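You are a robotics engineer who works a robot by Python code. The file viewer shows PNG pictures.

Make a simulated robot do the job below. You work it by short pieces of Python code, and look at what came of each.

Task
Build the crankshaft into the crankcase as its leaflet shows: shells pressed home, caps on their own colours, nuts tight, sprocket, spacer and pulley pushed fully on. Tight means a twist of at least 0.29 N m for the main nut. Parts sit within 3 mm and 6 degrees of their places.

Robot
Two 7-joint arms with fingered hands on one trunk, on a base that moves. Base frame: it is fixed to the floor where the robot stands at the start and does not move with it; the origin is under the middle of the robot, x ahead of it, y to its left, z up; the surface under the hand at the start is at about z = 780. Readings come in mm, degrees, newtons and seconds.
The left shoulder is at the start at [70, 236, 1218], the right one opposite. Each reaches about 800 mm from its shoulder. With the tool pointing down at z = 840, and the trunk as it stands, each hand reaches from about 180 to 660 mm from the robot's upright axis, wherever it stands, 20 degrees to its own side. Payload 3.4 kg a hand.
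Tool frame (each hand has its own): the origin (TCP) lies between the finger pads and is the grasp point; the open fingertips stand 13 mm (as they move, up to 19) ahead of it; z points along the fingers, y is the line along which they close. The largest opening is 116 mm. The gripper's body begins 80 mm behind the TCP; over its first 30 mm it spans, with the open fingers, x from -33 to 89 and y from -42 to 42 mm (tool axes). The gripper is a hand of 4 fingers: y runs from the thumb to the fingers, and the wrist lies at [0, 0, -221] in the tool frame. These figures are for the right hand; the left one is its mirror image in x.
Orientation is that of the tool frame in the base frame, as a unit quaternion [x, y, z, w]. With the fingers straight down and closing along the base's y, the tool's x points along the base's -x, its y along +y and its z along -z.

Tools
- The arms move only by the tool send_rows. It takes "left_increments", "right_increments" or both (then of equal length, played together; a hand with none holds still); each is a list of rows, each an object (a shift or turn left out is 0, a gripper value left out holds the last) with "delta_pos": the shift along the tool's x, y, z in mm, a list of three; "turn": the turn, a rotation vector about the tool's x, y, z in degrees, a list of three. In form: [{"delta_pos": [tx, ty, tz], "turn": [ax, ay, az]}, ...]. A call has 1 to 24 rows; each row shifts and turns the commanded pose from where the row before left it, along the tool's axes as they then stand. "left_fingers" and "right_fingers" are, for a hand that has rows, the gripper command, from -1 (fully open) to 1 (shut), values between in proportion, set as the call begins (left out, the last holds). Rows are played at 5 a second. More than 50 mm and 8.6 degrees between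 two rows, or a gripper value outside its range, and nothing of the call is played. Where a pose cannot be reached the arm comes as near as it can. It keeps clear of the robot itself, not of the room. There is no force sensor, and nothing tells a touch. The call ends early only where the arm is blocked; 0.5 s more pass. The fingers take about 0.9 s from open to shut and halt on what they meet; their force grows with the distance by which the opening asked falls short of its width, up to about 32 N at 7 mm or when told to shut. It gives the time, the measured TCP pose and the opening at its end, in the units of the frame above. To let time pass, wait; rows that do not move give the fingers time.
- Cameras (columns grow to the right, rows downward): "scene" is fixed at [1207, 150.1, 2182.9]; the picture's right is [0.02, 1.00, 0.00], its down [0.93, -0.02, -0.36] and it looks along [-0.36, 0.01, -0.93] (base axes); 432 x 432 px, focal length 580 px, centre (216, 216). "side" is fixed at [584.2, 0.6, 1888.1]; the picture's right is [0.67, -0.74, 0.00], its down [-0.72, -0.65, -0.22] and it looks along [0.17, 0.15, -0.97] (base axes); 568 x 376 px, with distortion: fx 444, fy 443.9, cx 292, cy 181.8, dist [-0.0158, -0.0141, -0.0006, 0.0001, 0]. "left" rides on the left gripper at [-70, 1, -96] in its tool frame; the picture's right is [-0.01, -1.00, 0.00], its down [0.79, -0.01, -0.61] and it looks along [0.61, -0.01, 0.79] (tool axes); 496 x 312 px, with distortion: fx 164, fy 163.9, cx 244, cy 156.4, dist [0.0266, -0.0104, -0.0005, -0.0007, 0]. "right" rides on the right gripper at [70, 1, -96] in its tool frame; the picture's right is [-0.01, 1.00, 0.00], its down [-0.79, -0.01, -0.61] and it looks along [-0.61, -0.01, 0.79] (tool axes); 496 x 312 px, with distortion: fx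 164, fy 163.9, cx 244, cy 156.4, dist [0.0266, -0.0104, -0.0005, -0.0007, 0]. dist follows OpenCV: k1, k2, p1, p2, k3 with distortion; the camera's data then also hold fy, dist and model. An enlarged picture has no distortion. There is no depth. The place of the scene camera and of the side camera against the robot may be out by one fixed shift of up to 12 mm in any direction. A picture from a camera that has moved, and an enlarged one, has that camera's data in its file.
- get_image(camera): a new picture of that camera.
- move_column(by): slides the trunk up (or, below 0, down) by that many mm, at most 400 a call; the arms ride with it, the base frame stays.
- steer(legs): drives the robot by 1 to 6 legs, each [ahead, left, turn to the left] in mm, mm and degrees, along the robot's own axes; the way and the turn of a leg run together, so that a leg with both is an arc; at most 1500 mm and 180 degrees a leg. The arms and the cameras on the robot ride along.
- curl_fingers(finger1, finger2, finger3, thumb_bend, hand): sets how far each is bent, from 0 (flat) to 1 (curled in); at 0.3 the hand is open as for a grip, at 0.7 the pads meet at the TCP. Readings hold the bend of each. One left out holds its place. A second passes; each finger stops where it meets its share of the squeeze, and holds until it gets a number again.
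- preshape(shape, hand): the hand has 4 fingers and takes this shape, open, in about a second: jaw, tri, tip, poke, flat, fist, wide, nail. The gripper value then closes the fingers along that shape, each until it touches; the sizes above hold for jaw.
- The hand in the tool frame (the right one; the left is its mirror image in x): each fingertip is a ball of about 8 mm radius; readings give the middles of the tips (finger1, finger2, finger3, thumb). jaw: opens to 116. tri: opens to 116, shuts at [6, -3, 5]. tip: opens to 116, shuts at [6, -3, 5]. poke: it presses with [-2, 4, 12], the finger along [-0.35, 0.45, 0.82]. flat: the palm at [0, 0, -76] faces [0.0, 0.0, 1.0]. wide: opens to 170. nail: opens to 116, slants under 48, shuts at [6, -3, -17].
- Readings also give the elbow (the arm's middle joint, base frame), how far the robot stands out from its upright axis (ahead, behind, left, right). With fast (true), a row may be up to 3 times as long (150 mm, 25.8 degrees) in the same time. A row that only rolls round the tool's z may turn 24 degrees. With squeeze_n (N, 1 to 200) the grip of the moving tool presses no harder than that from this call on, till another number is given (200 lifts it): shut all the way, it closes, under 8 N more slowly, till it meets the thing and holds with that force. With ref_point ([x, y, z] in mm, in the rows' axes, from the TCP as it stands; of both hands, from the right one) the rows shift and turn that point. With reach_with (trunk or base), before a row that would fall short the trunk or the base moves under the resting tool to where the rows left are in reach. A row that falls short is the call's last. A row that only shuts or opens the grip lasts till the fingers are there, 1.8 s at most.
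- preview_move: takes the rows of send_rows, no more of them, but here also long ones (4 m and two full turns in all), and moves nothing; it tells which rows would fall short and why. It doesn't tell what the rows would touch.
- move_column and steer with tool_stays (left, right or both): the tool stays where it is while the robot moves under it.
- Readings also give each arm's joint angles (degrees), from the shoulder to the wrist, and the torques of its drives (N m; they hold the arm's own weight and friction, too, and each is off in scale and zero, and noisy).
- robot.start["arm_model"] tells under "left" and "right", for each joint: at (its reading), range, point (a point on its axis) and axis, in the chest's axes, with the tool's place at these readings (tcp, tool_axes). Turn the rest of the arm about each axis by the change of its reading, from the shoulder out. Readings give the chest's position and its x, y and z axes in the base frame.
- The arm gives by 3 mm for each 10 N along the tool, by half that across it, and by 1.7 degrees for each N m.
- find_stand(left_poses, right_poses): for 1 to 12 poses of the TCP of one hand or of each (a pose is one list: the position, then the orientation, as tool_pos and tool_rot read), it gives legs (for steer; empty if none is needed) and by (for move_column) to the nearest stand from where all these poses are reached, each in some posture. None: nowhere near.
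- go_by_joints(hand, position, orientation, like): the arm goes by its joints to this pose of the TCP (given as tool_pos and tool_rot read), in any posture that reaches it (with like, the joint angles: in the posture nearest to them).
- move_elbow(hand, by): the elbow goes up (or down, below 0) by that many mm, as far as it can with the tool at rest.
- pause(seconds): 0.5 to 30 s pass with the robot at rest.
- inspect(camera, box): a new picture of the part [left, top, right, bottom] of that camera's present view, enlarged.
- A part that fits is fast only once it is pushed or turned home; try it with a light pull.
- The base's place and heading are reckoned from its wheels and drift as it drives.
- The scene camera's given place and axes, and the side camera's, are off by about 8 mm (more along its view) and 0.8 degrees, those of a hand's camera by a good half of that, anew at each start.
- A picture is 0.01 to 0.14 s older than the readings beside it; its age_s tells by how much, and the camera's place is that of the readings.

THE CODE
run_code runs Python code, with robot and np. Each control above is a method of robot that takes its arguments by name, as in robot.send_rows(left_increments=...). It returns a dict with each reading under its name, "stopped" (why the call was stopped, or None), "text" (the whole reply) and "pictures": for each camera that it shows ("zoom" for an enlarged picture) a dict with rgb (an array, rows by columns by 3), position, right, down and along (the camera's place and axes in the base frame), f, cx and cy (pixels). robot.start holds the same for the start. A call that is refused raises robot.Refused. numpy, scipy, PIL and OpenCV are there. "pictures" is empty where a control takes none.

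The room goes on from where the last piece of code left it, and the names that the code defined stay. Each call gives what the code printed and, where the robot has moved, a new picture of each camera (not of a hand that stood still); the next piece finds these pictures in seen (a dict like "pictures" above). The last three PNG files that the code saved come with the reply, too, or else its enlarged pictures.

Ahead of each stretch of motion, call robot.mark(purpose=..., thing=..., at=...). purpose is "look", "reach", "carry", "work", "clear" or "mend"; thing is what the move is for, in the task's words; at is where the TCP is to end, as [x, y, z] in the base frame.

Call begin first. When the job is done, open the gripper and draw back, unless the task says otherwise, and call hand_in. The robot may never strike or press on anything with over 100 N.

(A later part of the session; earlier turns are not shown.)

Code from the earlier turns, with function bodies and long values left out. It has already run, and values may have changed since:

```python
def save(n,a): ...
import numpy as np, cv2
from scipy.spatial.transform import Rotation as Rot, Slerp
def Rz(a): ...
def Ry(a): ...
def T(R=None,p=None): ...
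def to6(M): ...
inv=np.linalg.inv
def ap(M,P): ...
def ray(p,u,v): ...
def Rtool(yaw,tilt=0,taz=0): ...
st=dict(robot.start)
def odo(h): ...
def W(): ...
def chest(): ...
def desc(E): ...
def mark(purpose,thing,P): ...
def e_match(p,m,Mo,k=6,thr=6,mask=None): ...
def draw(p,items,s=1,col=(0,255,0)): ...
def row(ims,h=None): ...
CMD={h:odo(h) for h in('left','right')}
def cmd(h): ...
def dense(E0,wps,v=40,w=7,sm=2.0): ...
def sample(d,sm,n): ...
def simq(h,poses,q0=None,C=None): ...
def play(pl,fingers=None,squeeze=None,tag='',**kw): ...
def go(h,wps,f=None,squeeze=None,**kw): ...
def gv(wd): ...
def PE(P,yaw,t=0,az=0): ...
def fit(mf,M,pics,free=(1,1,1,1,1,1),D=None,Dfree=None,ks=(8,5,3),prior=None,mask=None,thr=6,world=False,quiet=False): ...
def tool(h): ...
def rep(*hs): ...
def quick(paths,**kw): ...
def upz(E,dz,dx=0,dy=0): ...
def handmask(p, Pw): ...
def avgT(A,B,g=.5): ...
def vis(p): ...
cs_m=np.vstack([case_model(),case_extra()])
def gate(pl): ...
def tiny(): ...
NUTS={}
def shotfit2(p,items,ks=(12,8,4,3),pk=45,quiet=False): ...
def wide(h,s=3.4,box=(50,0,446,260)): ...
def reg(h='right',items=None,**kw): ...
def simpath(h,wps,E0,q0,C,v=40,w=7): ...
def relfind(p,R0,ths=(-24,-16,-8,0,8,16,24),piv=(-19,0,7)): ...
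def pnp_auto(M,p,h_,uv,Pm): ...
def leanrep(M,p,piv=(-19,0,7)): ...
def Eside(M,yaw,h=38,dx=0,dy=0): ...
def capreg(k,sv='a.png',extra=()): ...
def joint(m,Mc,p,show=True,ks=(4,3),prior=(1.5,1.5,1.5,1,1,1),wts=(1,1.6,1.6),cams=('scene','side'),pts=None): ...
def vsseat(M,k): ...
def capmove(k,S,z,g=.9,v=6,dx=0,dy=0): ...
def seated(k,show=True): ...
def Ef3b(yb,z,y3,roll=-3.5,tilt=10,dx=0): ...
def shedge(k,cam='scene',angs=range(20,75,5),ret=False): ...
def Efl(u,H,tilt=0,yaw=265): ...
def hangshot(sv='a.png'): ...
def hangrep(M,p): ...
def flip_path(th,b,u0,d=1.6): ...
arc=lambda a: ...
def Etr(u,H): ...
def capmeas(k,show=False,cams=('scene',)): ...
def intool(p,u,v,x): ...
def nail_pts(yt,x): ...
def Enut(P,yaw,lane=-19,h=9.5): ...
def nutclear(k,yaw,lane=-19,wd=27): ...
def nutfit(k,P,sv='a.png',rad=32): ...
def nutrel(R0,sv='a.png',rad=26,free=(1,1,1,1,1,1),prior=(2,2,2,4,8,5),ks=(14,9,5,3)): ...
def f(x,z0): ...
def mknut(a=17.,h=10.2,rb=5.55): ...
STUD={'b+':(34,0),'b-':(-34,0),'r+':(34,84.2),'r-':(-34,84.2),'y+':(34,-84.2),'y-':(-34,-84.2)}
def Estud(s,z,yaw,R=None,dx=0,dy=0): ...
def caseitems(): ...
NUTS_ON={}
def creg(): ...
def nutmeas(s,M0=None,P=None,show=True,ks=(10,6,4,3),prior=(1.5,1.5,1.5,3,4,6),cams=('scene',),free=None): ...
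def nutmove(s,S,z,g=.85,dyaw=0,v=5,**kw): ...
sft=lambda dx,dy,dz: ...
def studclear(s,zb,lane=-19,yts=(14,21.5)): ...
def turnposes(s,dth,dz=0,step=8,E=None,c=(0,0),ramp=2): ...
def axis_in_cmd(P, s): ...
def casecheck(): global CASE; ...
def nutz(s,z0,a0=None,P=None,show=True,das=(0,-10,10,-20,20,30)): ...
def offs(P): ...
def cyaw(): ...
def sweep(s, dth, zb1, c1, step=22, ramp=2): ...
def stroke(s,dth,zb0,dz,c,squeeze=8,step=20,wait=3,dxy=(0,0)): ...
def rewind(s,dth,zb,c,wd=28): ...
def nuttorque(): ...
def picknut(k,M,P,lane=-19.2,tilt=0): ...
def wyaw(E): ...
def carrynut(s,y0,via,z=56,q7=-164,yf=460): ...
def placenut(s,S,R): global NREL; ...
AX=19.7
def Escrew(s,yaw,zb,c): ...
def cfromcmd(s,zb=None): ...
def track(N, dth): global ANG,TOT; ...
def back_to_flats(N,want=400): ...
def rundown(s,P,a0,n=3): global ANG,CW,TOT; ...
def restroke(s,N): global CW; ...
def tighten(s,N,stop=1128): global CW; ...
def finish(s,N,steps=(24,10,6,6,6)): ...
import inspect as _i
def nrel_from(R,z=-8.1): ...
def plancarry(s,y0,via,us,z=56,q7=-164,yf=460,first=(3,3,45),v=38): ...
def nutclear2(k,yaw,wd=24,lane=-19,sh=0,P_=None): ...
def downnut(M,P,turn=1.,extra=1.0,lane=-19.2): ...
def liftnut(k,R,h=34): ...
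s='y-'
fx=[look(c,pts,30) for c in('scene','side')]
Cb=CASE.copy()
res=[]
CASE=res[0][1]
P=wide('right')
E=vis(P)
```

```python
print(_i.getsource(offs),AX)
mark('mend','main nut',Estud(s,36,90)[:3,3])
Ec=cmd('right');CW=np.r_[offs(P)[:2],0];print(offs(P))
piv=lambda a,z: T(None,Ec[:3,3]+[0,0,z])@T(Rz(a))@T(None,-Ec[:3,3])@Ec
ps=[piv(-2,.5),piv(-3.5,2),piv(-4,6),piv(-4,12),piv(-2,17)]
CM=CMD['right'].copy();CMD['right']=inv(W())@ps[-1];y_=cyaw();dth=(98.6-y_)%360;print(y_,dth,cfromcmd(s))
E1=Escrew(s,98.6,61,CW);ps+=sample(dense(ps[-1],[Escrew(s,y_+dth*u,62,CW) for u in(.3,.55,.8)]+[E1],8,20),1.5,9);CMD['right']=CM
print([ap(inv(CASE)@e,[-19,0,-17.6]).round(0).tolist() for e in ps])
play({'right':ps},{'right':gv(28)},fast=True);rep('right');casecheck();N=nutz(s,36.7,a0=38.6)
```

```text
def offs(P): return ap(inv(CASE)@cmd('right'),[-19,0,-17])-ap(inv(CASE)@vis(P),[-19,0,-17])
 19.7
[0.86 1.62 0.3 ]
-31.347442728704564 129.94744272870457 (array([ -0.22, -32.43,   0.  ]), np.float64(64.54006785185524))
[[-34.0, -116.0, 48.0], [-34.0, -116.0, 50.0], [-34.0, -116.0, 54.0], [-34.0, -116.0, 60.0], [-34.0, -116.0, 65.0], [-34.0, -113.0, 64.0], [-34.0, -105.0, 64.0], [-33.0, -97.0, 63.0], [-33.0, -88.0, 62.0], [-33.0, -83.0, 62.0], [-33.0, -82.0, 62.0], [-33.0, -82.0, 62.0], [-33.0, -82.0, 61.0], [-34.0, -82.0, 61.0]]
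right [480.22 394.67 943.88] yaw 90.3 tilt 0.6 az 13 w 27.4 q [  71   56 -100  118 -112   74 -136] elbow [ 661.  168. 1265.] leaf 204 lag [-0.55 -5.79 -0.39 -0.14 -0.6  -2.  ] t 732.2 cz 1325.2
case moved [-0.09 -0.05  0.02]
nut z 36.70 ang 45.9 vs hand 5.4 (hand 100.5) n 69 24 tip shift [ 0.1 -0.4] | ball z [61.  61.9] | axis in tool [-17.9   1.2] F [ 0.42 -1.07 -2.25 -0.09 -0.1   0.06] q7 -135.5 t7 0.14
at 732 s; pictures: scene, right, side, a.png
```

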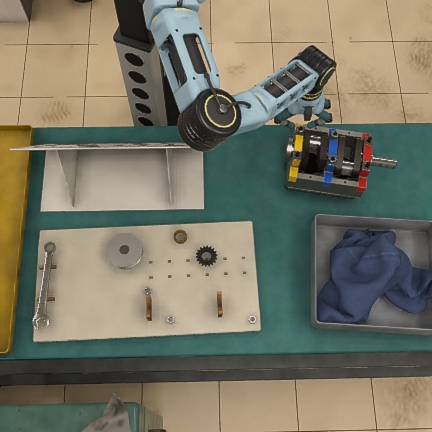

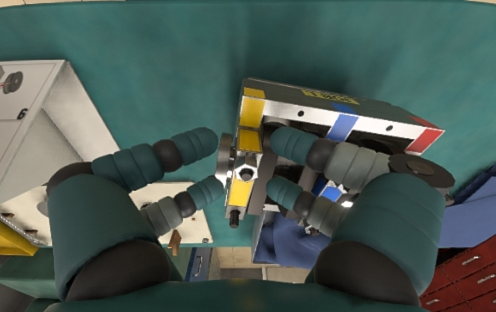

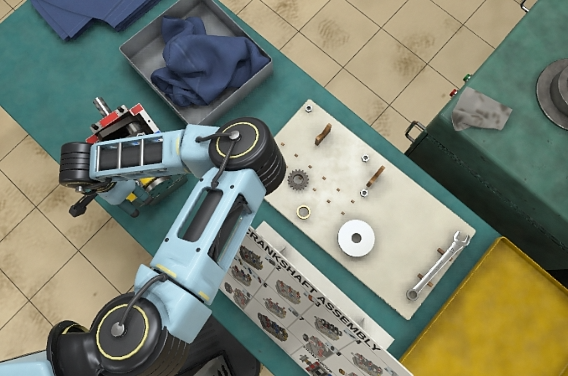

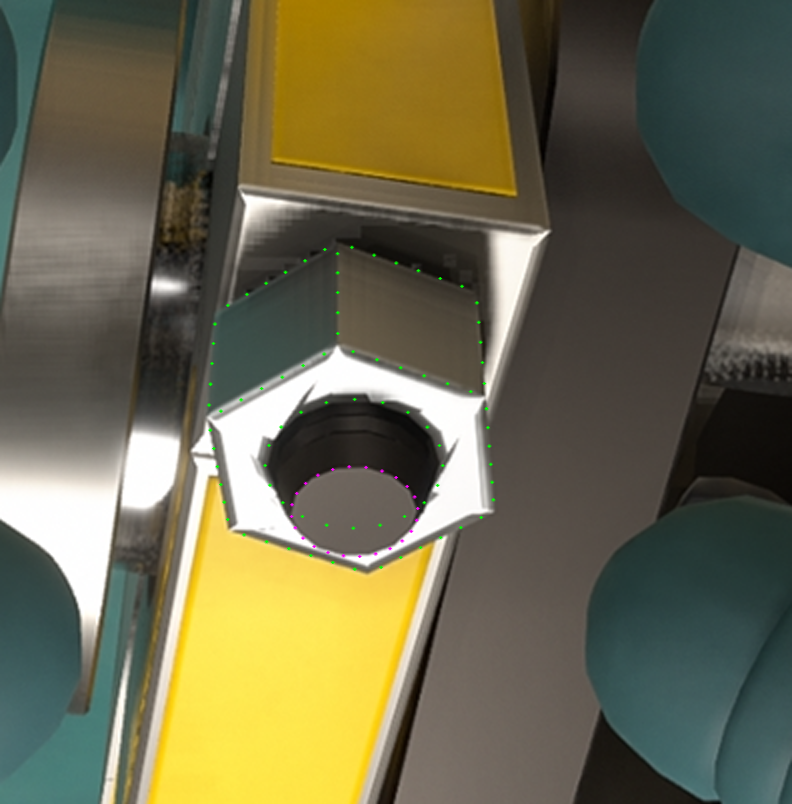

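```python
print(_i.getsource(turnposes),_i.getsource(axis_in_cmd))
TILT=3.;ZO=0.
def Escrew(s,yaw,zb,c): return CASE@T(None,c)@T(Rtool(yaw),[*STUD[s],zb])@T(Ry(TILT))@T(None,[AX,0.3,17.6])
def zoff(N):
    global ZO
    ZO=cfromcmd(s)[1]-(ap(inv(CASE)@vis(N['P']),[-AX,-.3,-17.6])[2]);return ZO
def rewind(s,dth,zb,c,wd=28):
    Ec=cmd('right');z0=cfromcmd(s)[1];zs=max(z0,48.5+ZO);E1=upz(Ec,zs-z0);CM=CMD['right'].copy();CMD['right']=inv(W())@E1
    ps=sweep(s,dth,zs,np.array(c,float),24);CMD['right']=CM;ps[-1]=upz(ps[-1],min(0,zb+ZO-zs))
    return play({'right':[avgT(Ec,E1,.3),E1]+ps},{'right':gv(wd)},fast=True)
TOT-=7;ANG=N['a'];CMD['right']=odo('right');P=N['P'];zoff(N);CW=np.r_[offs(P)[:2],0]+np.r_[(inv(CASE)@vis(P))[:2,0]*(19.1-AX),0];print(ZO,CW,cyaw())
G=Escrew(s,cyaw()+N['da'],47+ZO,CW);print(to6(inv(cmd('right'))@G).round(1))
go('right',[(upz(G,6),5,4),(G,3)],sm=.6);N=nutz(s,36.7,a0=N['a']);print(zoff(N));rep('right')
```

```text
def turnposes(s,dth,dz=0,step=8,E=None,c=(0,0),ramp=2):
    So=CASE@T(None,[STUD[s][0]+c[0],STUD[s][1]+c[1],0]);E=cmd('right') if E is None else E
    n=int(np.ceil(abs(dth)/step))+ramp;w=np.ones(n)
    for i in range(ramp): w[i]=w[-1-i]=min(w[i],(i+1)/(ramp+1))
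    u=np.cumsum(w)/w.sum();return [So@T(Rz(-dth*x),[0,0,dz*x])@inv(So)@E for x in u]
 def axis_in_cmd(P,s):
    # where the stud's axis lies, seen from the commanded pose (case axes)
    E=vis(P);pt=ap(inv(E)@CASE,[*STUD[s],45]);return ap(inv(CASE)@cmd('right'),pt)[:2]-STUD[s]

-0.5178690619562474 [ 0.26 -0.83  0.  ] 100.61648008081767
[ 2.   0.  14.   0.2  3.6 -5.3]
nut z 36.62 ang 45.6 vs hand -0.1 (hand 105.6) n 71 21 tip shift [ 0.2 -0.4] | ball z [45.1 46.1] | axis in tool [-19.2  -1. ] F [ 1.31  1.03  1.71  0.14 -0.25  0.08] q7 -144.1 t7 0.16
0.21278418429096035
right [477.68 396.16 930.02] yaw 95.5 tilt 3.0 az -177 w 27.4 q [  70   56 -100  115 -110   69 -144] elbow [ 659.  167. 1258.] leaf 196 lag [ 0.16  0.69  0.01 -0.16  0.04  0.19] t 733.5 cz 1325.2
at 733 s; pictures: scene, right, side, a.png
```

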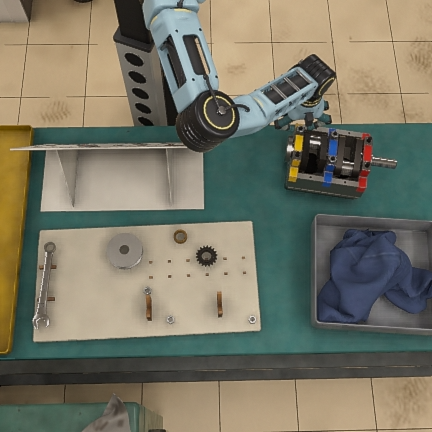

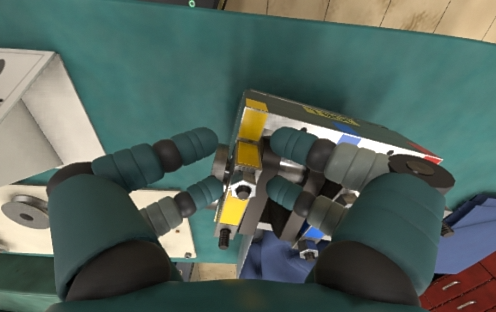

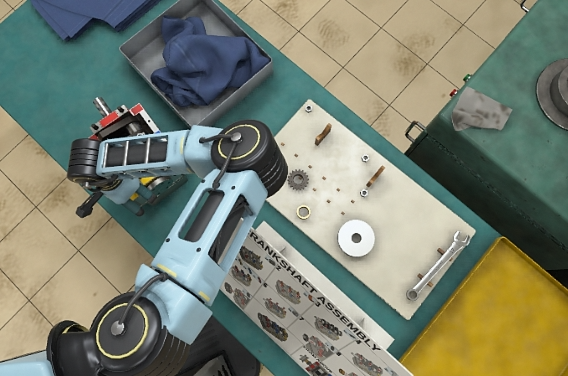

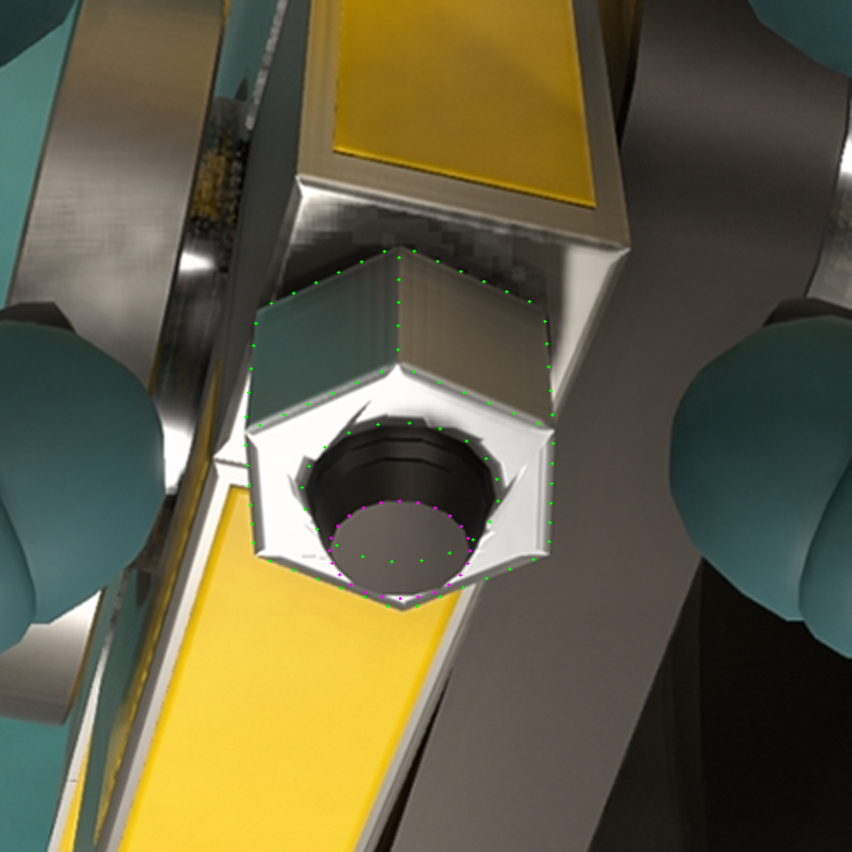

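```python
def tighten2(s,N,stop=1128):
    global CW
    rem=stop-TOT;d=N['ax']-[-18.9,-.3];assert np.abs(d).max()<3.2,d
    E=cmd('right')@T(None,[*(.85*d),max(0,N['zb']-45.5)]);E2=E@T(None,[0,0,1.6]);CM=CMD['right'].copy();CMD['right']=inv(W())@E2;c,z0=cfromcmd(s);CW=(CW+c)/2
    dth=rem-32;ps=sweep(s,-dth,z0-.8,CW,12);CMD['right']=CM
    r=play({'right':[E]*3+[avgT(E,E2,.5),E2]+ps},{'right':1},200,fast=True);assert not r.get('stopped')
    N=nutz(s,35.9,show=False);track(N,dth);print('   T %.2f'%nuttorque())
    return finish(s,N)
def tighten(s,N,stop=1128):
    r=rewind(s,back_to_flats(N,stop-TOT+85),46.6,CW);assert not r.get('stopped')
    N=nutz(s,N['z'],show=False);zoff(N);return tighten2(s,N,stop)
def restroke(s,N):
    global CW
    zb=max(46.6,N['z']+8.2);r=rewind(s,back_to_flats(N),zb,CW);assert not r.get('stopped')
    N=nutz(s,N['z'],show=False);zoff(N)
    d=N['ax']-[-18.6,-.3];assert np.abs(d).max()<3.2,d
    dth=min(165-st['right_joint angles'][6],985-TOT);dz=np.clip(zb-.5-N['zb'],-1.5,1.5)*.6
    E=cmd('right')@T(None,[*(.8*d),-dz]);CM=CMD['right'].copy();CMD['right']=inv(W())@E;c,z0=cfromcmd(s);CW=(CW+c)/2
    ps=sweep(s,-dth,z0-min(1.1,zb-46.2),CW,16);CMD['right']=CM
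    r=play({'right':[E]*3+ps},{'right':1},10,fast=True);assert not r.get('stopped')
    N=nutz(s,N['z']-1.3);track(N,dth);return N
mark('work','main nut',cmd('right')[:3,3])
N=tighten2(s,N);casecheck();rep('right')
```

```text
nut z 36.09 ang 38.5 vs hand 1.8 (hand -83.3) n 34 22 tip shift [0.2 0.5] | ball z [45.4 45.4] | axis in tool [-18.9  -0.6] F [-0.85 -3.06 -0.89 -0.12  0.33  0.14] q7 39.5 t7 0.22
   total 1094  expected z 35.74
   T 0.08
nut z 36.11 ang 13.6 vs hand 1.0 (hand -107.4) n 35 23 tip shift [-0.3  0.2] | ball z [45.3 45.3] | axis in tool [-18.9  -0.7] F [-4.38 -1.88  3.82 -0.01 -0.01  0.11] q7 63.6 t7 0.19
   total 1119  expected z 35.64
   T 0.08 adv 24.9
nut z 35.95 ang 4.1 vs hand 1.1 (hand -117.0) n 30 22 tip shift [-0.6  0.4] | ball z [45.8 45.7] | axis in tool [-19.4  -0.8] F [-4.06 -0.76  2.96  0.41 -0.02  0.15] q7 73.2 t7 0.23
   total 1129  expected z 35.60
   T 0.13 adv 9.5
nut z 35.93 ang 58.3 vs hand 1.5 (hand -123.2) n 34 23 tip shift [-0.3  0. ] | ball z [45.3 45.3] | axis in tool [-18.8  -0.8] F [-6.88 -2.15  3.65  0.05  0.53  0.16] q7 79.3 t7 0.24
   total 1135  expected z 35.57
   T 0.12 adv 5.9
nut z 35.88 ang 52.9 vs hand 2.0 (hand -129.0) n 33 22 tip shift [-0.3  0.2] | ball z [45.3 45.1] | axis in tool [-18.9  -0.7] F [-4.29 -3.07  4.9  -0.04 -0.16  0.16] q7 84.8 t7 0.24
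   total 1140  expected z 35.55
   T 0.10 adv 5.3
nut z 35.98 ang 48.1 vs hand 3.0 (hand -135.0) n 32 20 tip shift [0.5 0. ] | ball z [44.7 44.6] | axis in tool [-18.2  -0.7] F [-4.3  -2.79  1.74  0.18 -0.05  0.23] q7 90.7 t7 0.31
   total 1145  expected z 35.53
   T 0.18 adv 4.9
case moved [-0.01  0.03 -0.02]
right [509.21 379.74 926.64] yaw 214.7 tilt 2.8 az -58 w 3.4 q [  49   58  -77  115 -119   81   91] elbow [ 651.  138. 1222.] leaf 162 lag [ 0.56  1.08 -1.21 -0.16 -0.16  0.04] t 745.2 cz 1326.8
at 745 s; pictures: scene, right, side, a.png
```

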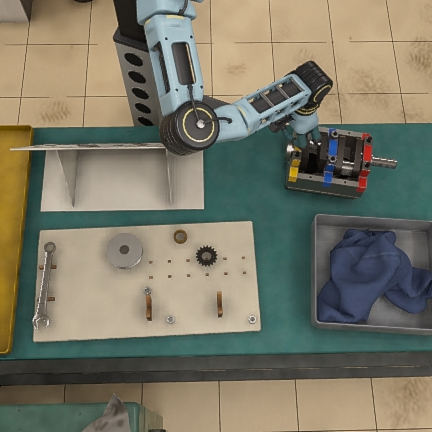

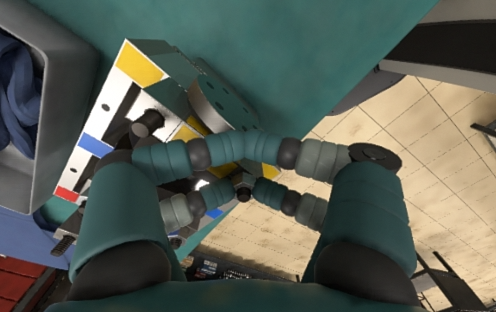

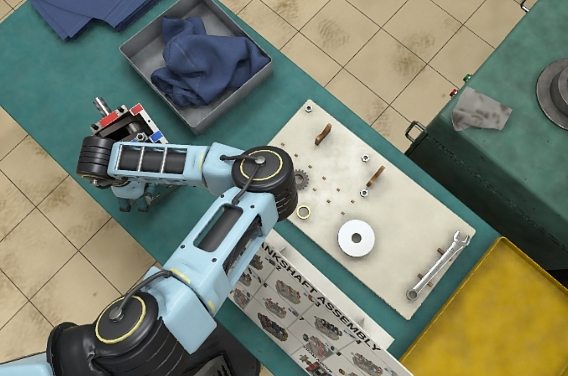

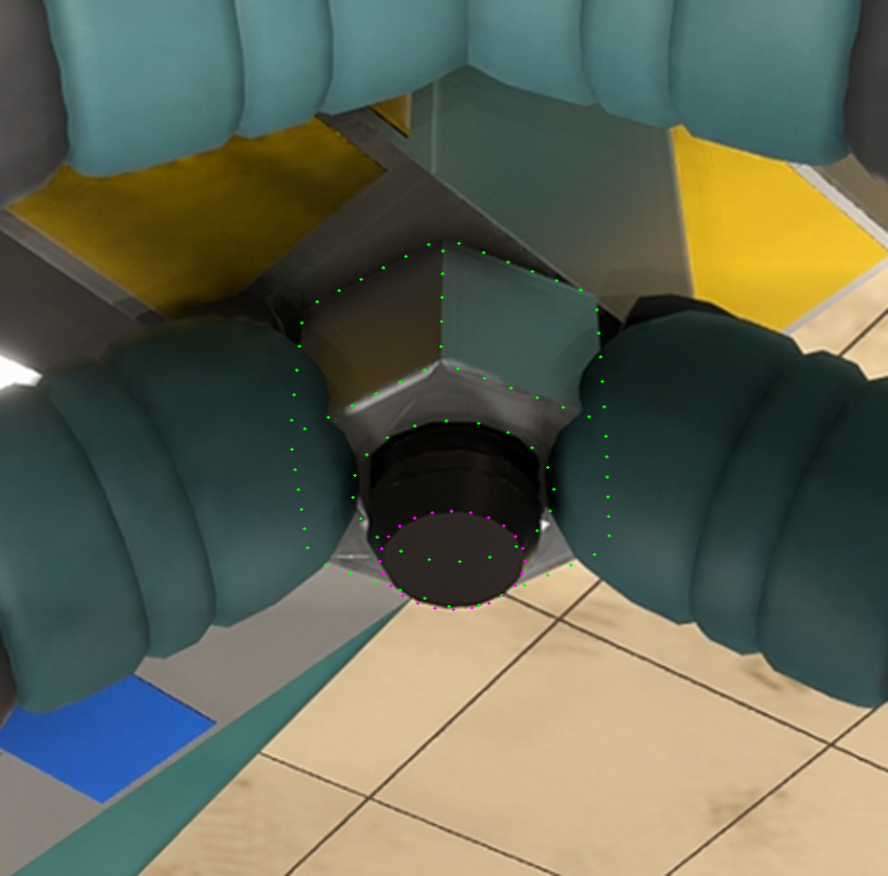

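```python
N=finish(s,N,steps=(18,10,7,6,6));casecheck();tiny()
```

```text
nut z 35.80 ang 31.9 vs hand 4.9 (hand -153.0) n 40 16 tip shift [-0.1 -0. ] | ball z [45.  44.8] | axis in tool [-18.6  -0.7] F [-6.52 -1.1   6.67  0.09  0.6   0.24] q7 108.6 t7 0.32
   total 1161  expected z 35.46
   T 0.22 adv 16.2
nut z 35.70 ang 24.9 vs hand 7.6 (hand -162.7) n 38 20 tip shift [-0. -0.] | ball z [44.9 44.8] | axis in tool [-18.5  -0.7] F [-6.34  0.56  5.46  0.04  0.6   0.26] q7 118.3 t7 0.34
   total 1168  expected z 35.43
   T 0.27 adv 7.0
nut z 35.74 ang 21.4 vs hand 11.0 (hand -169.7) n 45 21 tip shift [ 0.2 -0. ] | ball z [44.8 44.8] | axis in tool [-18.   -0.8] F [-5.44  2.07  5.38  0.27  0.03  0.34] q7 125.5 t7 0.42
   total 1172  expected z 35.42
   T 0.38 adv 3.5
nut z 35.61 ang 17.4 vs hand 13.1 (hand -175.6) n 43 19 tip shift [-0.2 -0.4] | ball z [45.4 45.2] | axis in tool [-18.6  -0.9] F [-4.5   0.85  6.05  0.09  0.19  0.42] q7 131.7 t7 0.5
   total 1175  expected z 35.40
   T 0.44 adv 3.9
case moved [-0. -0.  0.]
at 749 s; pictures: scene, right, side, a.png, z.png
```

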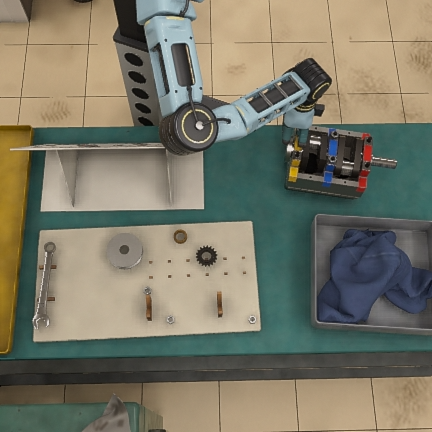

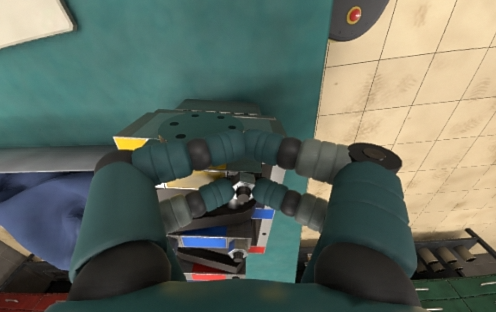

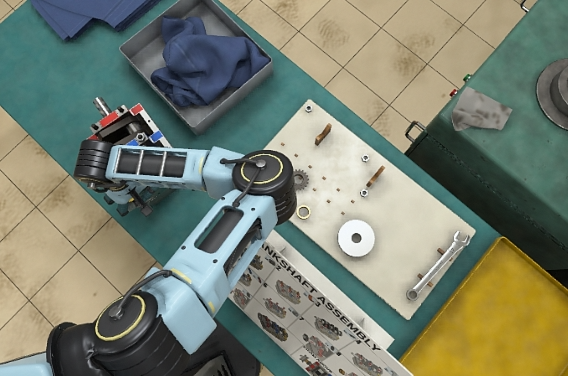

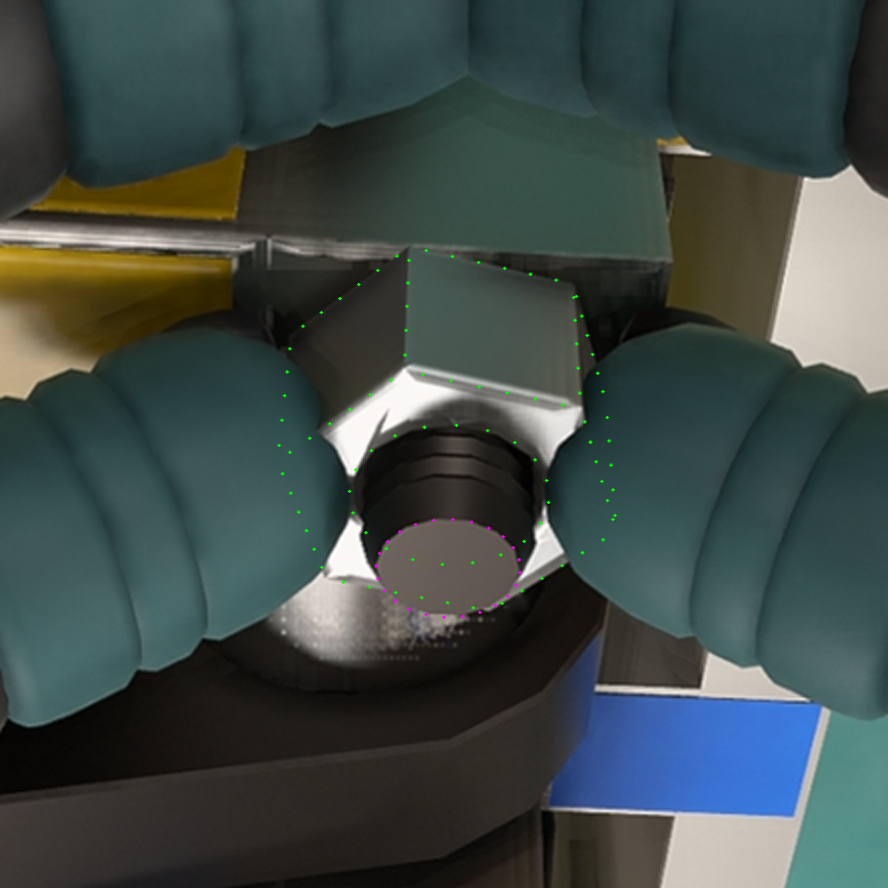

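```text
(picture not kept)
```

```python
N=finish(s,N,steps=(5,));casecheck();tiny()
```

```text
nut z 35.60 ang 13.6 vs hand 14.3 (hand 179.3) n 43 21 tip shift [-0.5 -0.3] | ball z [46.  45.9] | axis in tool [-19.3  -0.9] F [-5.27  0.86  5.5   0.2   0.46  0.44] q7 136.4 t7 0.52
   total 1179  expected z 35.39
   T 0.46 adv 3.8
case moved [-0.02  0.02 -0.02]
at 750 s; pictures: scene, right, side, a.png, z.png
```

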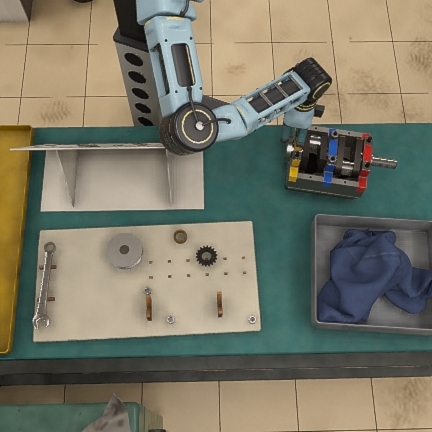

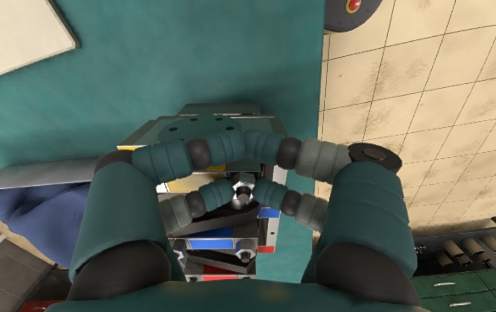

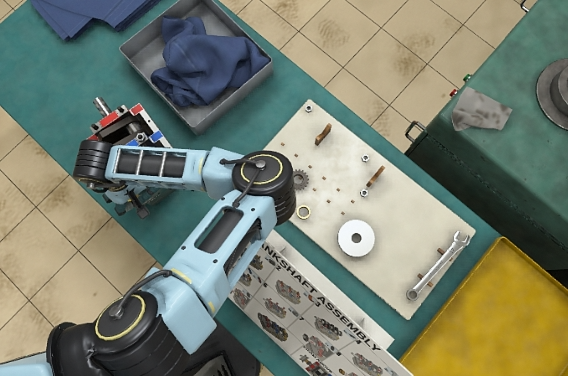

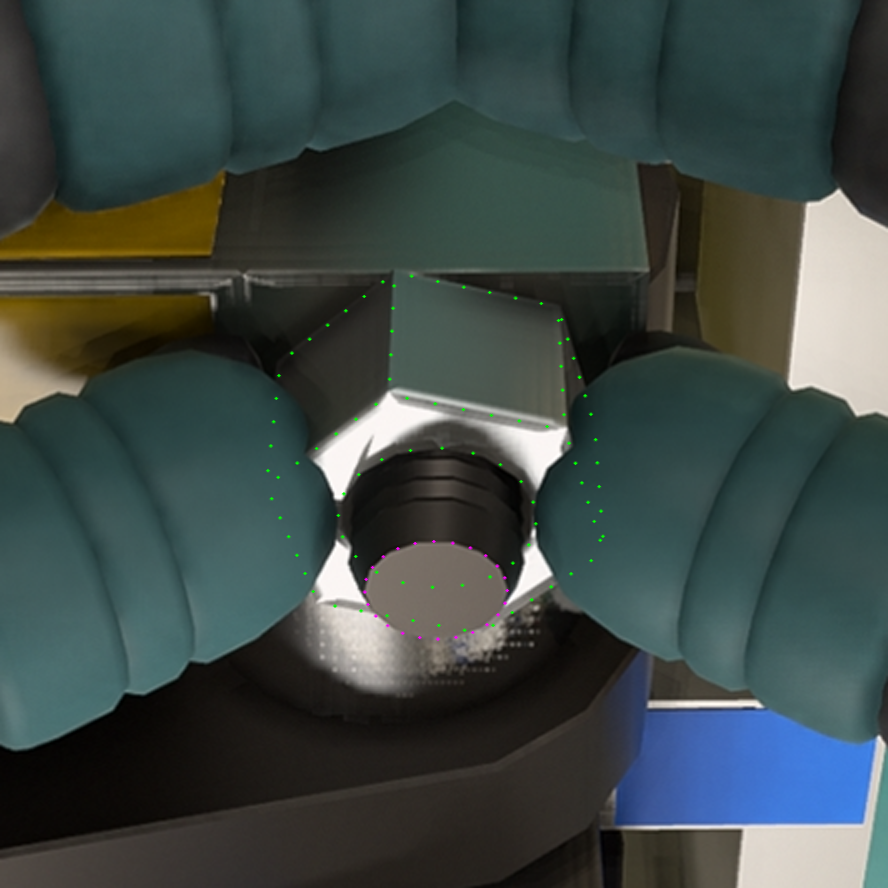

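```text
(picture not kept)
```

```python
NUTS_ON['y-']=13.6
for y in(126,130,134,138,142): print(y,[nutclear2('n1',y,sh=h_) for h_ in(0,1.5)])
def leave():
    Ec=cmd('right');mark('clear','main nut',upz(Ec,45)[:3,3]);E1=avgT(Ec,upz(tool('right'),1.),.5)
    return [E1,upz(E1,1.),upz(E1,4)]+[upz(E1,z) for z in(12,26,44)]
G=Enut(NUTS['n1'][:3,3],136);E0=upz(cmd('right'),44)
q=simpath('right',[(upz(E0,20,30,-15),25,14),(PE([680,330,990],160),45,14),(PE([800,190,950],150),45,14),(upz(G,80,-8,10),35,14),(upz(G,50),12,14),G],cmd('right'),None,chest())
```

```text
126 [[('rest25', 3.0), ('h0', 3.7), ('g0', 15.9)], [('rest25', 4.3), ('h0', 5.0), ('g0', 15.0)]]
130 [[('rest25', 2.1), ('h0', 5.7), ('g0', 15.6)], [('rest25', 3.5), ('h0', 7.1), ('g0', 14.8)]]
134 [[('rest25', 1.2), ('h0', 7.9), ('g0', 15.8)], [('rest25', 2.6), ('h0', 8.2), ('g0', 15.2)]]
138 [[('rest25', 0.3), ('h0', 8.0), ('g0', 16.3)], [('rest25', 1.7), ('h0', 6.9), ('g0', 16.0)]]
142 [[('rest25', -0.6), ('h0', 6.6), ('pul', 16.6)], [('rest25', 0.8), ('h0', 5.6), ('pul', 15.1)]]
23 leaf 156 err 0.0 end [  27   77 -108   47  -17   33   41] [ 656.   25. 1245.] margin [93 45 39 23 46 29 36]
at 750 s; pictures: none, as the robot has not moved
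```

```python
ps=leave();E0=ps[-1]
r=play({'right':ps},{'right':gv(24)},5)
mark('reach','main nut',G[:3,3])
pl=quick({'right':[(upz(E0,20,30,-15),25,14),(PE([680,330,990],160),45,14),(PE([800,190,950],150),45,14),(upz(G,80,-8,10),35,14),(upz(G,48,-3,0),12,14)]});assert gate(pl)
play(pl);rep('right');casecheck()
P=reg(ks=(18,10,6,4,3));M=nutfit('n1',P,rad=45)
```

```text
right 20 rows; min leaf 170 max err 0.0 end [  33   90 -107   63  -33   31   52] [ 660.   -1. 1298.] margin [99 45 40 22 51 27 35]
right [838.18   5.61 830.32] yaw 135.9 tilt 0.2 az -2 w 23.9 q [  34   90 -109   63  -32   30   51] elbow [ 661.    1. 1301.] leaf 194 lag [ 1.78  0.25  0.18  0.16 -0.15  0.09] t 757.2 cz 1329.9
case moved [-0.01 -0.02  0.01]
shot [ 0.14 -0.54 -0.71  0.43 -0.07  0.02] 202 0.29 pegs ['g0', 'g1', 'h3'] [ 0.1 -0.6 -0.  -1.3  2.1  0.8]
[838.47   5.13 831.04] yaw 135.9 tilt 0.6 az -24 | read [838.18   5.61 830.32] yaw 135.9 tilt 0.2 az -2 | cmd [839.6    6.71 830.5 ] yaw 136.0 tilt 0.0 az -119
nut change [ 0.1 -0.1  0.   0.   0.  -1.1] in tool [ -22.9   -1.5   41.1   -0.5   -0.7 -155.3]
at 757 s; pictures: scene, right, side, a.png
```

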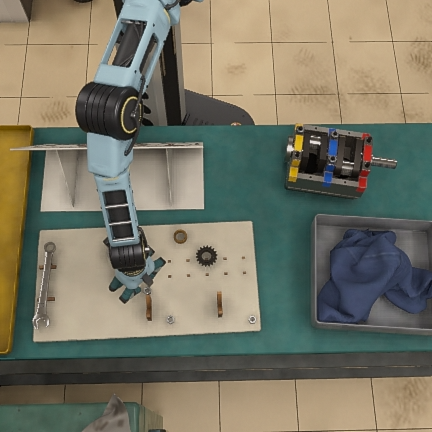

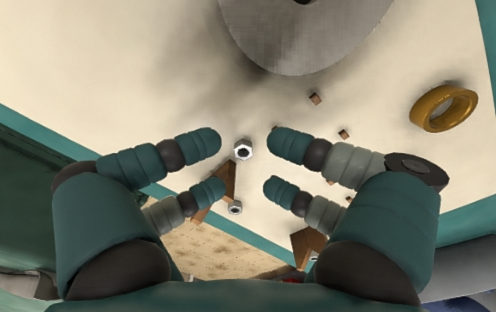

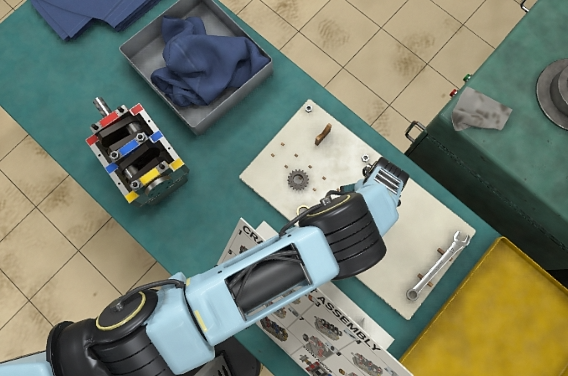

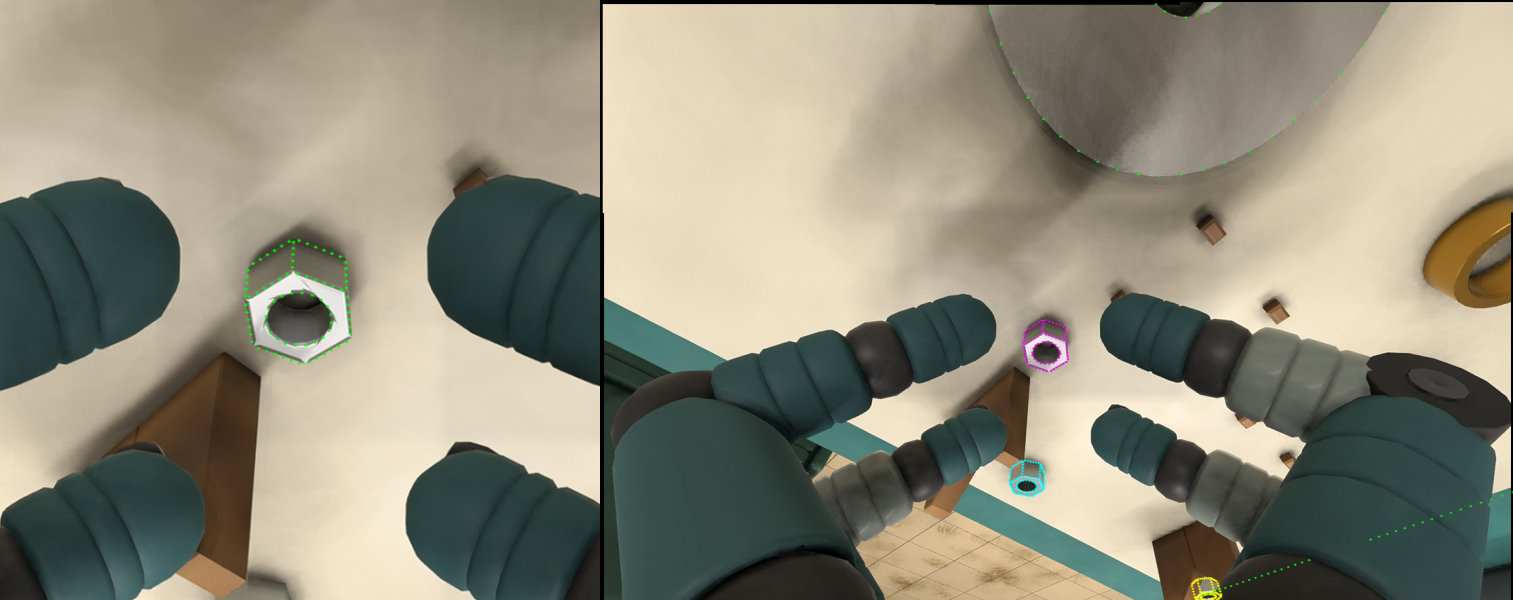

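```python
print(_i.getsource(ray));sc=P['rgb'].shape[0]/600;x0=1514-P['rgb'].shape[1]/sc;print(x0)
def onz(p,uv,z):
    o,d=ray(p,uv) if isinstance(ray(p,uv),tuple) else (p['position'],ray(p,uv));o=np.array(o);return o+d*(z-o[2])/d[2]
for uv in[(1016,367.5),(1030,376)]:
    c_=onz(P,np.array([(uv[0]-x0)*sc,uv[1]*sc]),790);print(c_.round(1),'vs nut',(c_-M[:3,3]).round(1),'in tool',(ap(inv(vis(P)),c_)-ap(inv(vis(P)),M[:3,3])).round(1))
print(M[:3,3])
```

```text
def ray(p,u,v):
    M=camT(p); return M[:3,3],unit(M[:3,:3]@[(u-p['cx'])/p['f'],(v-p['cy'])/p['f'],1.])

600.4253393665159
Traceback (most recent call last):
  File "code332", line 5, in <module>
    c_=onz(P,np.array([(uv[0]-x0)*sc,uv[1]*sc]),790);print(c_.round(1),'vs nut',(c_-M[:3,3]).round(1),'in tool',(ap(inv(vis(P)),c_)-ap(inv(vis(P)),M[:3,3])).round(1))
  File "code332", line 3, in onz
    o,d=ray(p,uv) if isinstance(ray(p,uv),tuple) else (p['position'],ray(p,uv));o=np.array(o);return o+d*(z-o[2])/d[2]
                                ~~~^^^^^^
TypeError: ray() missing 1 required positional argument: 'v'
at 757 s; pictures: none, as the robot has not moved
```

```python
def onz(p,uv,z):
    o,d=ray(p,*uv);return o+d*(z-o[2])/d[2]
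for uv in[(1016,367.5),(1030,376)]:
    c_=onz(P,np.array([(uv[0]-602.5)*sc,uv[1]*sc]),790);print(c_.round(1),'vs nut',(c_-M[:3,3]).round(1),'in tool',(ap(inv(vis(P)),c_)-ap(inv(vis(P)),M[:3,3])).round(1))
print(M[:3,3],onz(P,np.array([(1046.5-602.5)*sc,353*sc]),800.2))
```

```text
[877.5  21.  790. ] vs nut [21.6  0.7  0. ] in tool [-15.5 -15.    0.2]
[876.6  28.8 790. ] vs nut [20.7  8.5  0. ] in tool [-20.5  -8.9   0.2]
[855.9   20.33 790.  ] [856.39  19.78 800.2 ]
at 757 s; pictures: none, as the robot has not moved
```

```python
NUTS['n1']=M;R=downnut(M,P,turn=.8,extra=1.2)
```

```text
move [-3.7 -1.3 49.1] turn -4.3
nut in tool [-21.   -1.8  -8. ] axis [ 0.  0. -1.] n 55
force [-0.8 -2.   4.6 -0.3  0.3  0.1] [-0.7 -0.3  1.7  0.1  0.3  0.1] lag [ 0.8  1.8 -1.6 -0.4  0.2  0.3] [840.58   6.6  781.54] yaw 139.9 tilt 0.2 az 148
at 759 s; pictures: scene, right, side, a.png
```

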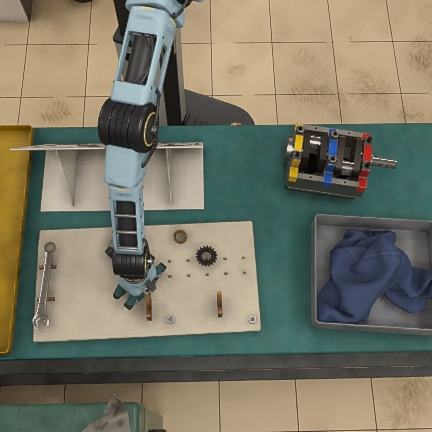

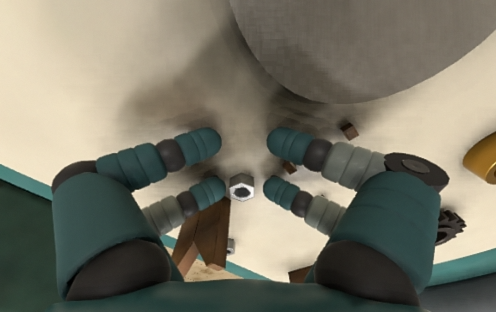

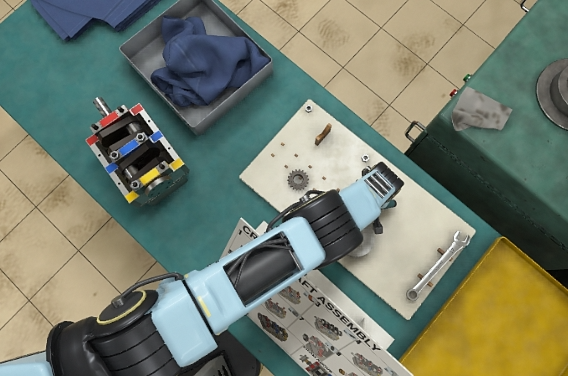

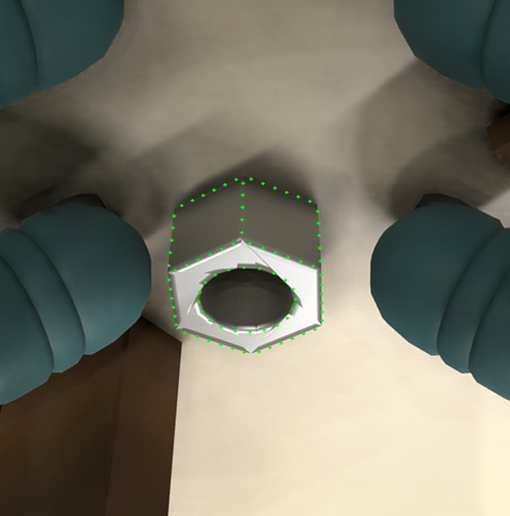

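```python
mark('carry','main nut',Estud('y+',40,470)[:3,3])
R=liftnut('n1',R,h=52);NREL=nrel_from(R,-8.5);print(NREL[:3,3]);rep('right')
s='y+'
for via,us,first in[([[825,80,860],[805,190,880],[755,300,950],[660,365,1000]],[.14,.38,.62,.84],(-2,5,6))]:
    pl,ok=plancarry(s,140,via,us,first=first,yf=460,v=32,z=60,q7=-155)
    sq=simq('right',pl['right']);print([tuple(np.round(x[0][:3]).astype(int).tolist()) for x in sq][::2])
```

```text
[[19.7, 6.9, -17.7], [-19.1, 14.4, -17.5], [-19.0, -15.1, -18.1], [18.3, -6.0, -18.5]] [ 0.4  0.9 -1.5  0.2 -0.  -0. ]
nut in tool [-21.7  -0.5  -6.9] axis [-0.06 -0.   -1.  ] n 60
[[19.7, 6.9, -17.7], [-19.1, 14.4, -17.5], [-19.5, -15.0, -17.3], [18.3, -6.0, -18.5]]
[-20.31  -0.44  -8.5 ]
right [841.02   6.55 833.34] yaw 139.9 tilt 0.2 az 160 w 2.1 q [  34   90 -108   62  -32   32   46] elbow [ 661.   -2. 1301.] leaf 197 lag [ 2.38  1.66 -1.18 -0.15  0.05  0.36] t 763.3 cz 1329.8
yaw 455 27 rows leaf 188 err 0.0 q7 [47, 41, 27, 8, -12, -33, -55, -77, -98, -118, -135, -150, -154, -155] q6 [32, 32, 36, 40, 45, 51, 58, 64, 70, 75, 76, 77, 76, 75] [  60.   65.  -85.  115. -111.   75. -155.] [ 669.  120. 1260.]
 sweep leaf 159 err 0.0 [  37.   65.  -62.  115. -118.   80.  156.] [ 659.   93. 1226.]
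[(34, 90, -107), (38, 93, -103), (41, 94, -98), (43, 93, -94), (46, 91, -91), (49, 89, -88), (53, 88, -85), (56, 85, -82), (59, 83, -80), (62, 79, -79), (62, 75, -80), (62, 69, -83), (61, 66, -85), (60, 65, -85)]
at 763 s; pictures: scene, right, side, a.png
```

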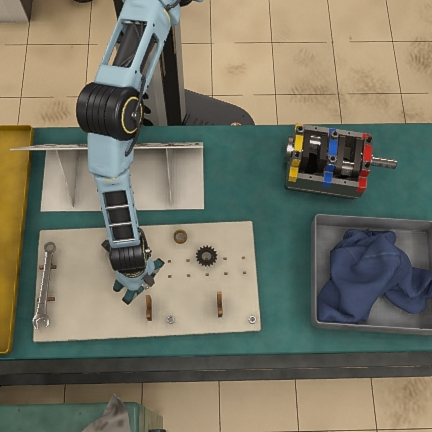

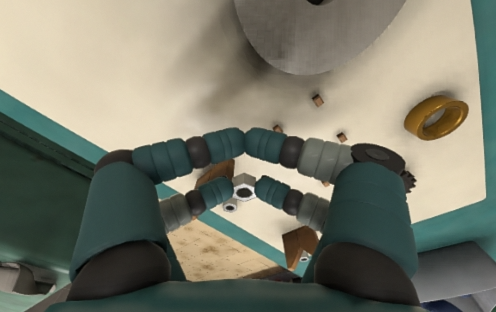

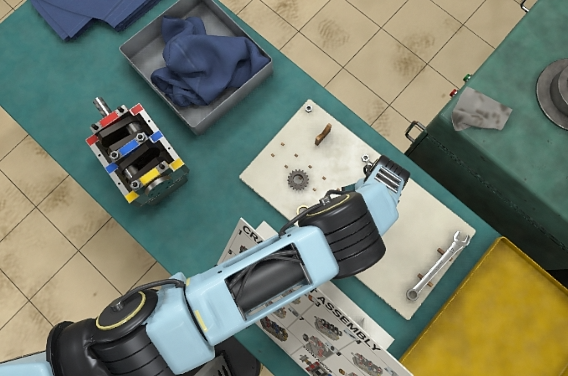

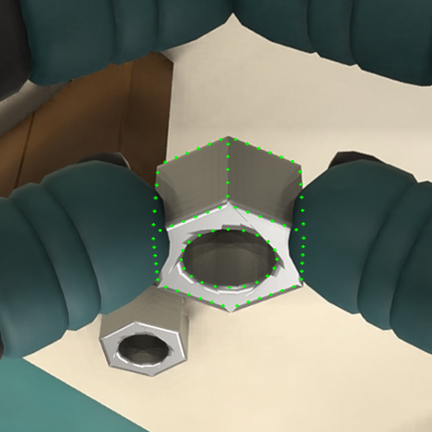

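```python
def resamp(ps,E0,n):
    A=[E0]+list(ps);t=np.arange(len(A));sl=Slerp(t,Rot.from_matrix([a[:3,:3] for a in A]));Pp=np.array([a[:3,3] for a in A])
    return [T(sl(x).as_matrix(),[np.interp(x,t,Pp[:,i]) for i in range(3)]) for x in np.linspace(0,t[-1],n+1)[1:]]
assert ok;pl={'right':resamp(pl['right'],cmd('right'),24)}
play(pl,fast=True);rep('right');S,R,P=nutmeas(s)
```

```text
right [544.12 385.56 952.32] yaw 95.1 tilt 0.2 az 22 w 2.1 q [  62   66  -87  116 -111   75 -154] elbow [ 669.  121. 1264.] leaf 194 lag [ 0.7   1.06 -0.74 -0.06 -0.2   0.27] t 769.4 cz 1326.4
nut vs stud [ 0.54  1.49 60.33] axis [-0.3 -0.2] ang 106.7 | in tool [-21.   -0.1  -7.8] [-0.2  0.1] [37, 48] F [-0.99 -0.22 -1.2   0.13  0.31 -0.03] q7 -154.1
at 769 s; pictures: scene, right, side, a.png
```

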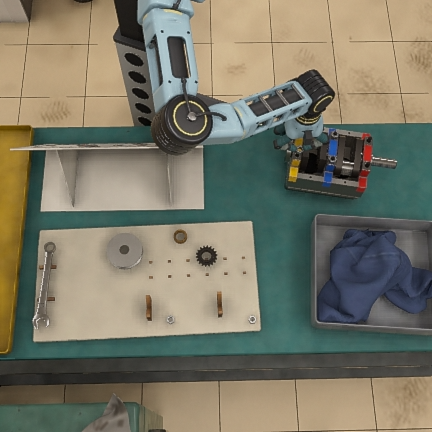

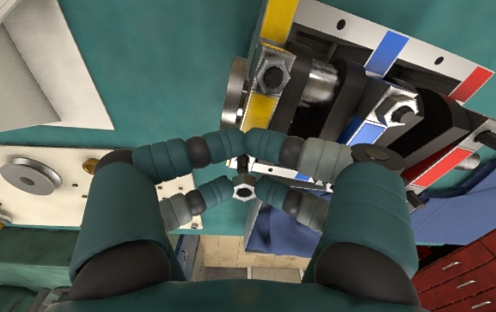

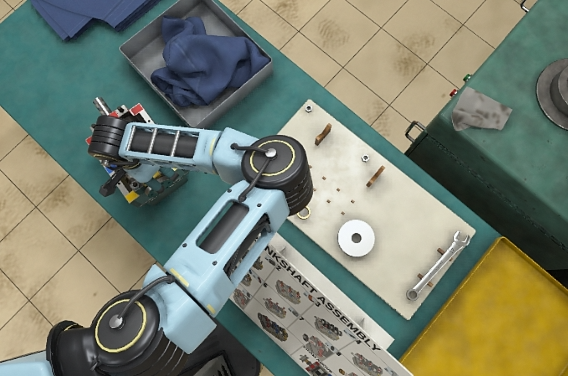

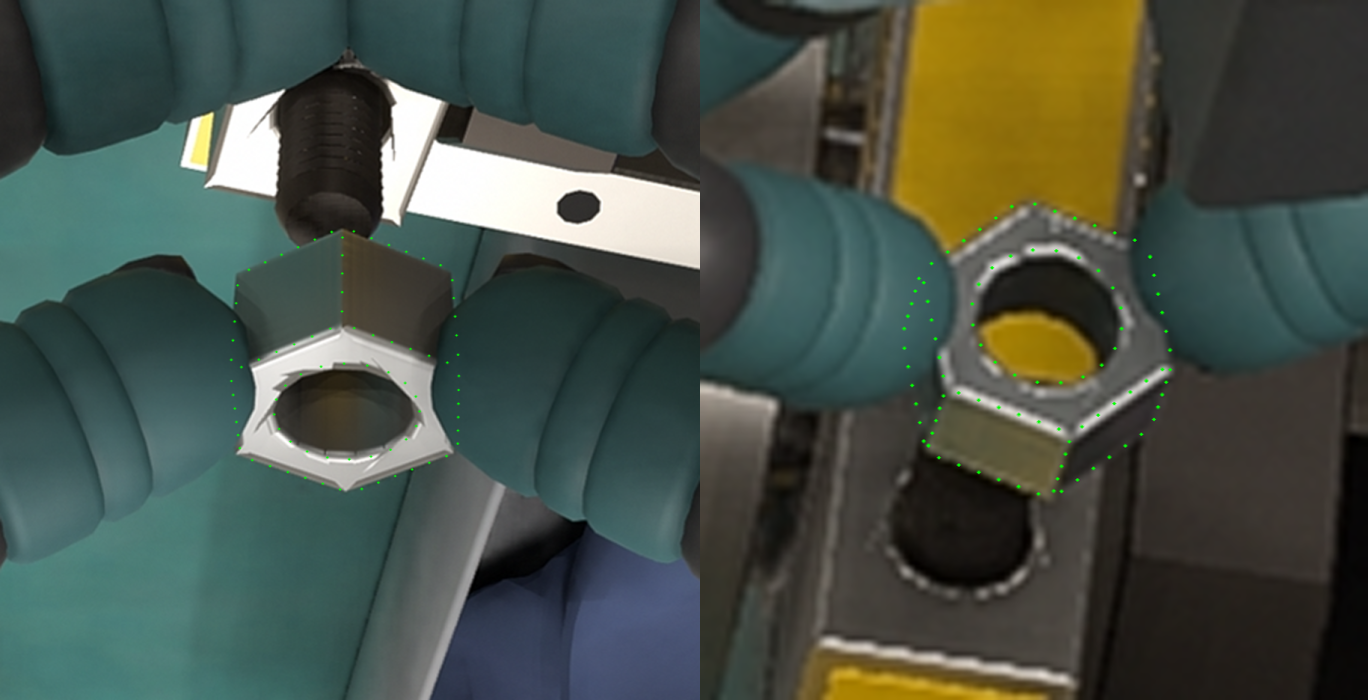

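```python
for tl in(-8,0,8):
    M_=vis(P)@T(None,R[:3,3]+[0,0,-5])@T(Ry(tl))@T(None,[0,0,5])@T(R[:3,:3])
    S1,R1,_=nutmeas(s,M0=M_,P=P,prior=(2,2,2,8,8,6),show=tl==-8,ks=(14,8,5,3))
```

```text
nut vs stud [ 0.67  1.45 60.14] axis [0.2 0.8] ang 106.4 | in tool [-21.1  -0.2  -7.6] [-1.   0.9] [34, 53] F [-0.99 -0.22 -1.2   0.13  0.31 -0.03] q7 -154.1
nut vs stud [ 0.69  1.47 60.13] axis [0.1 0.5] ang 106.4 | in tool [-21.2  -0.2  -7.6] [-0.8  0.6] [35, 52] F [-0.99 -0.22 -1.2   0.13  0.31 -0.03] q7 -154.1
nut vs stud [ 0.35  1.43 60.3 ] axis [2.6 0.6] ang 106.5 | in tool [-20.8  -0.1  -7.8] [-3.3  0.1] [38, 53] F [-0.99 -0.22 -1.2   0.13  0.31 -0.03] q7 -154.1
at 769 s; pictures: a.png
```

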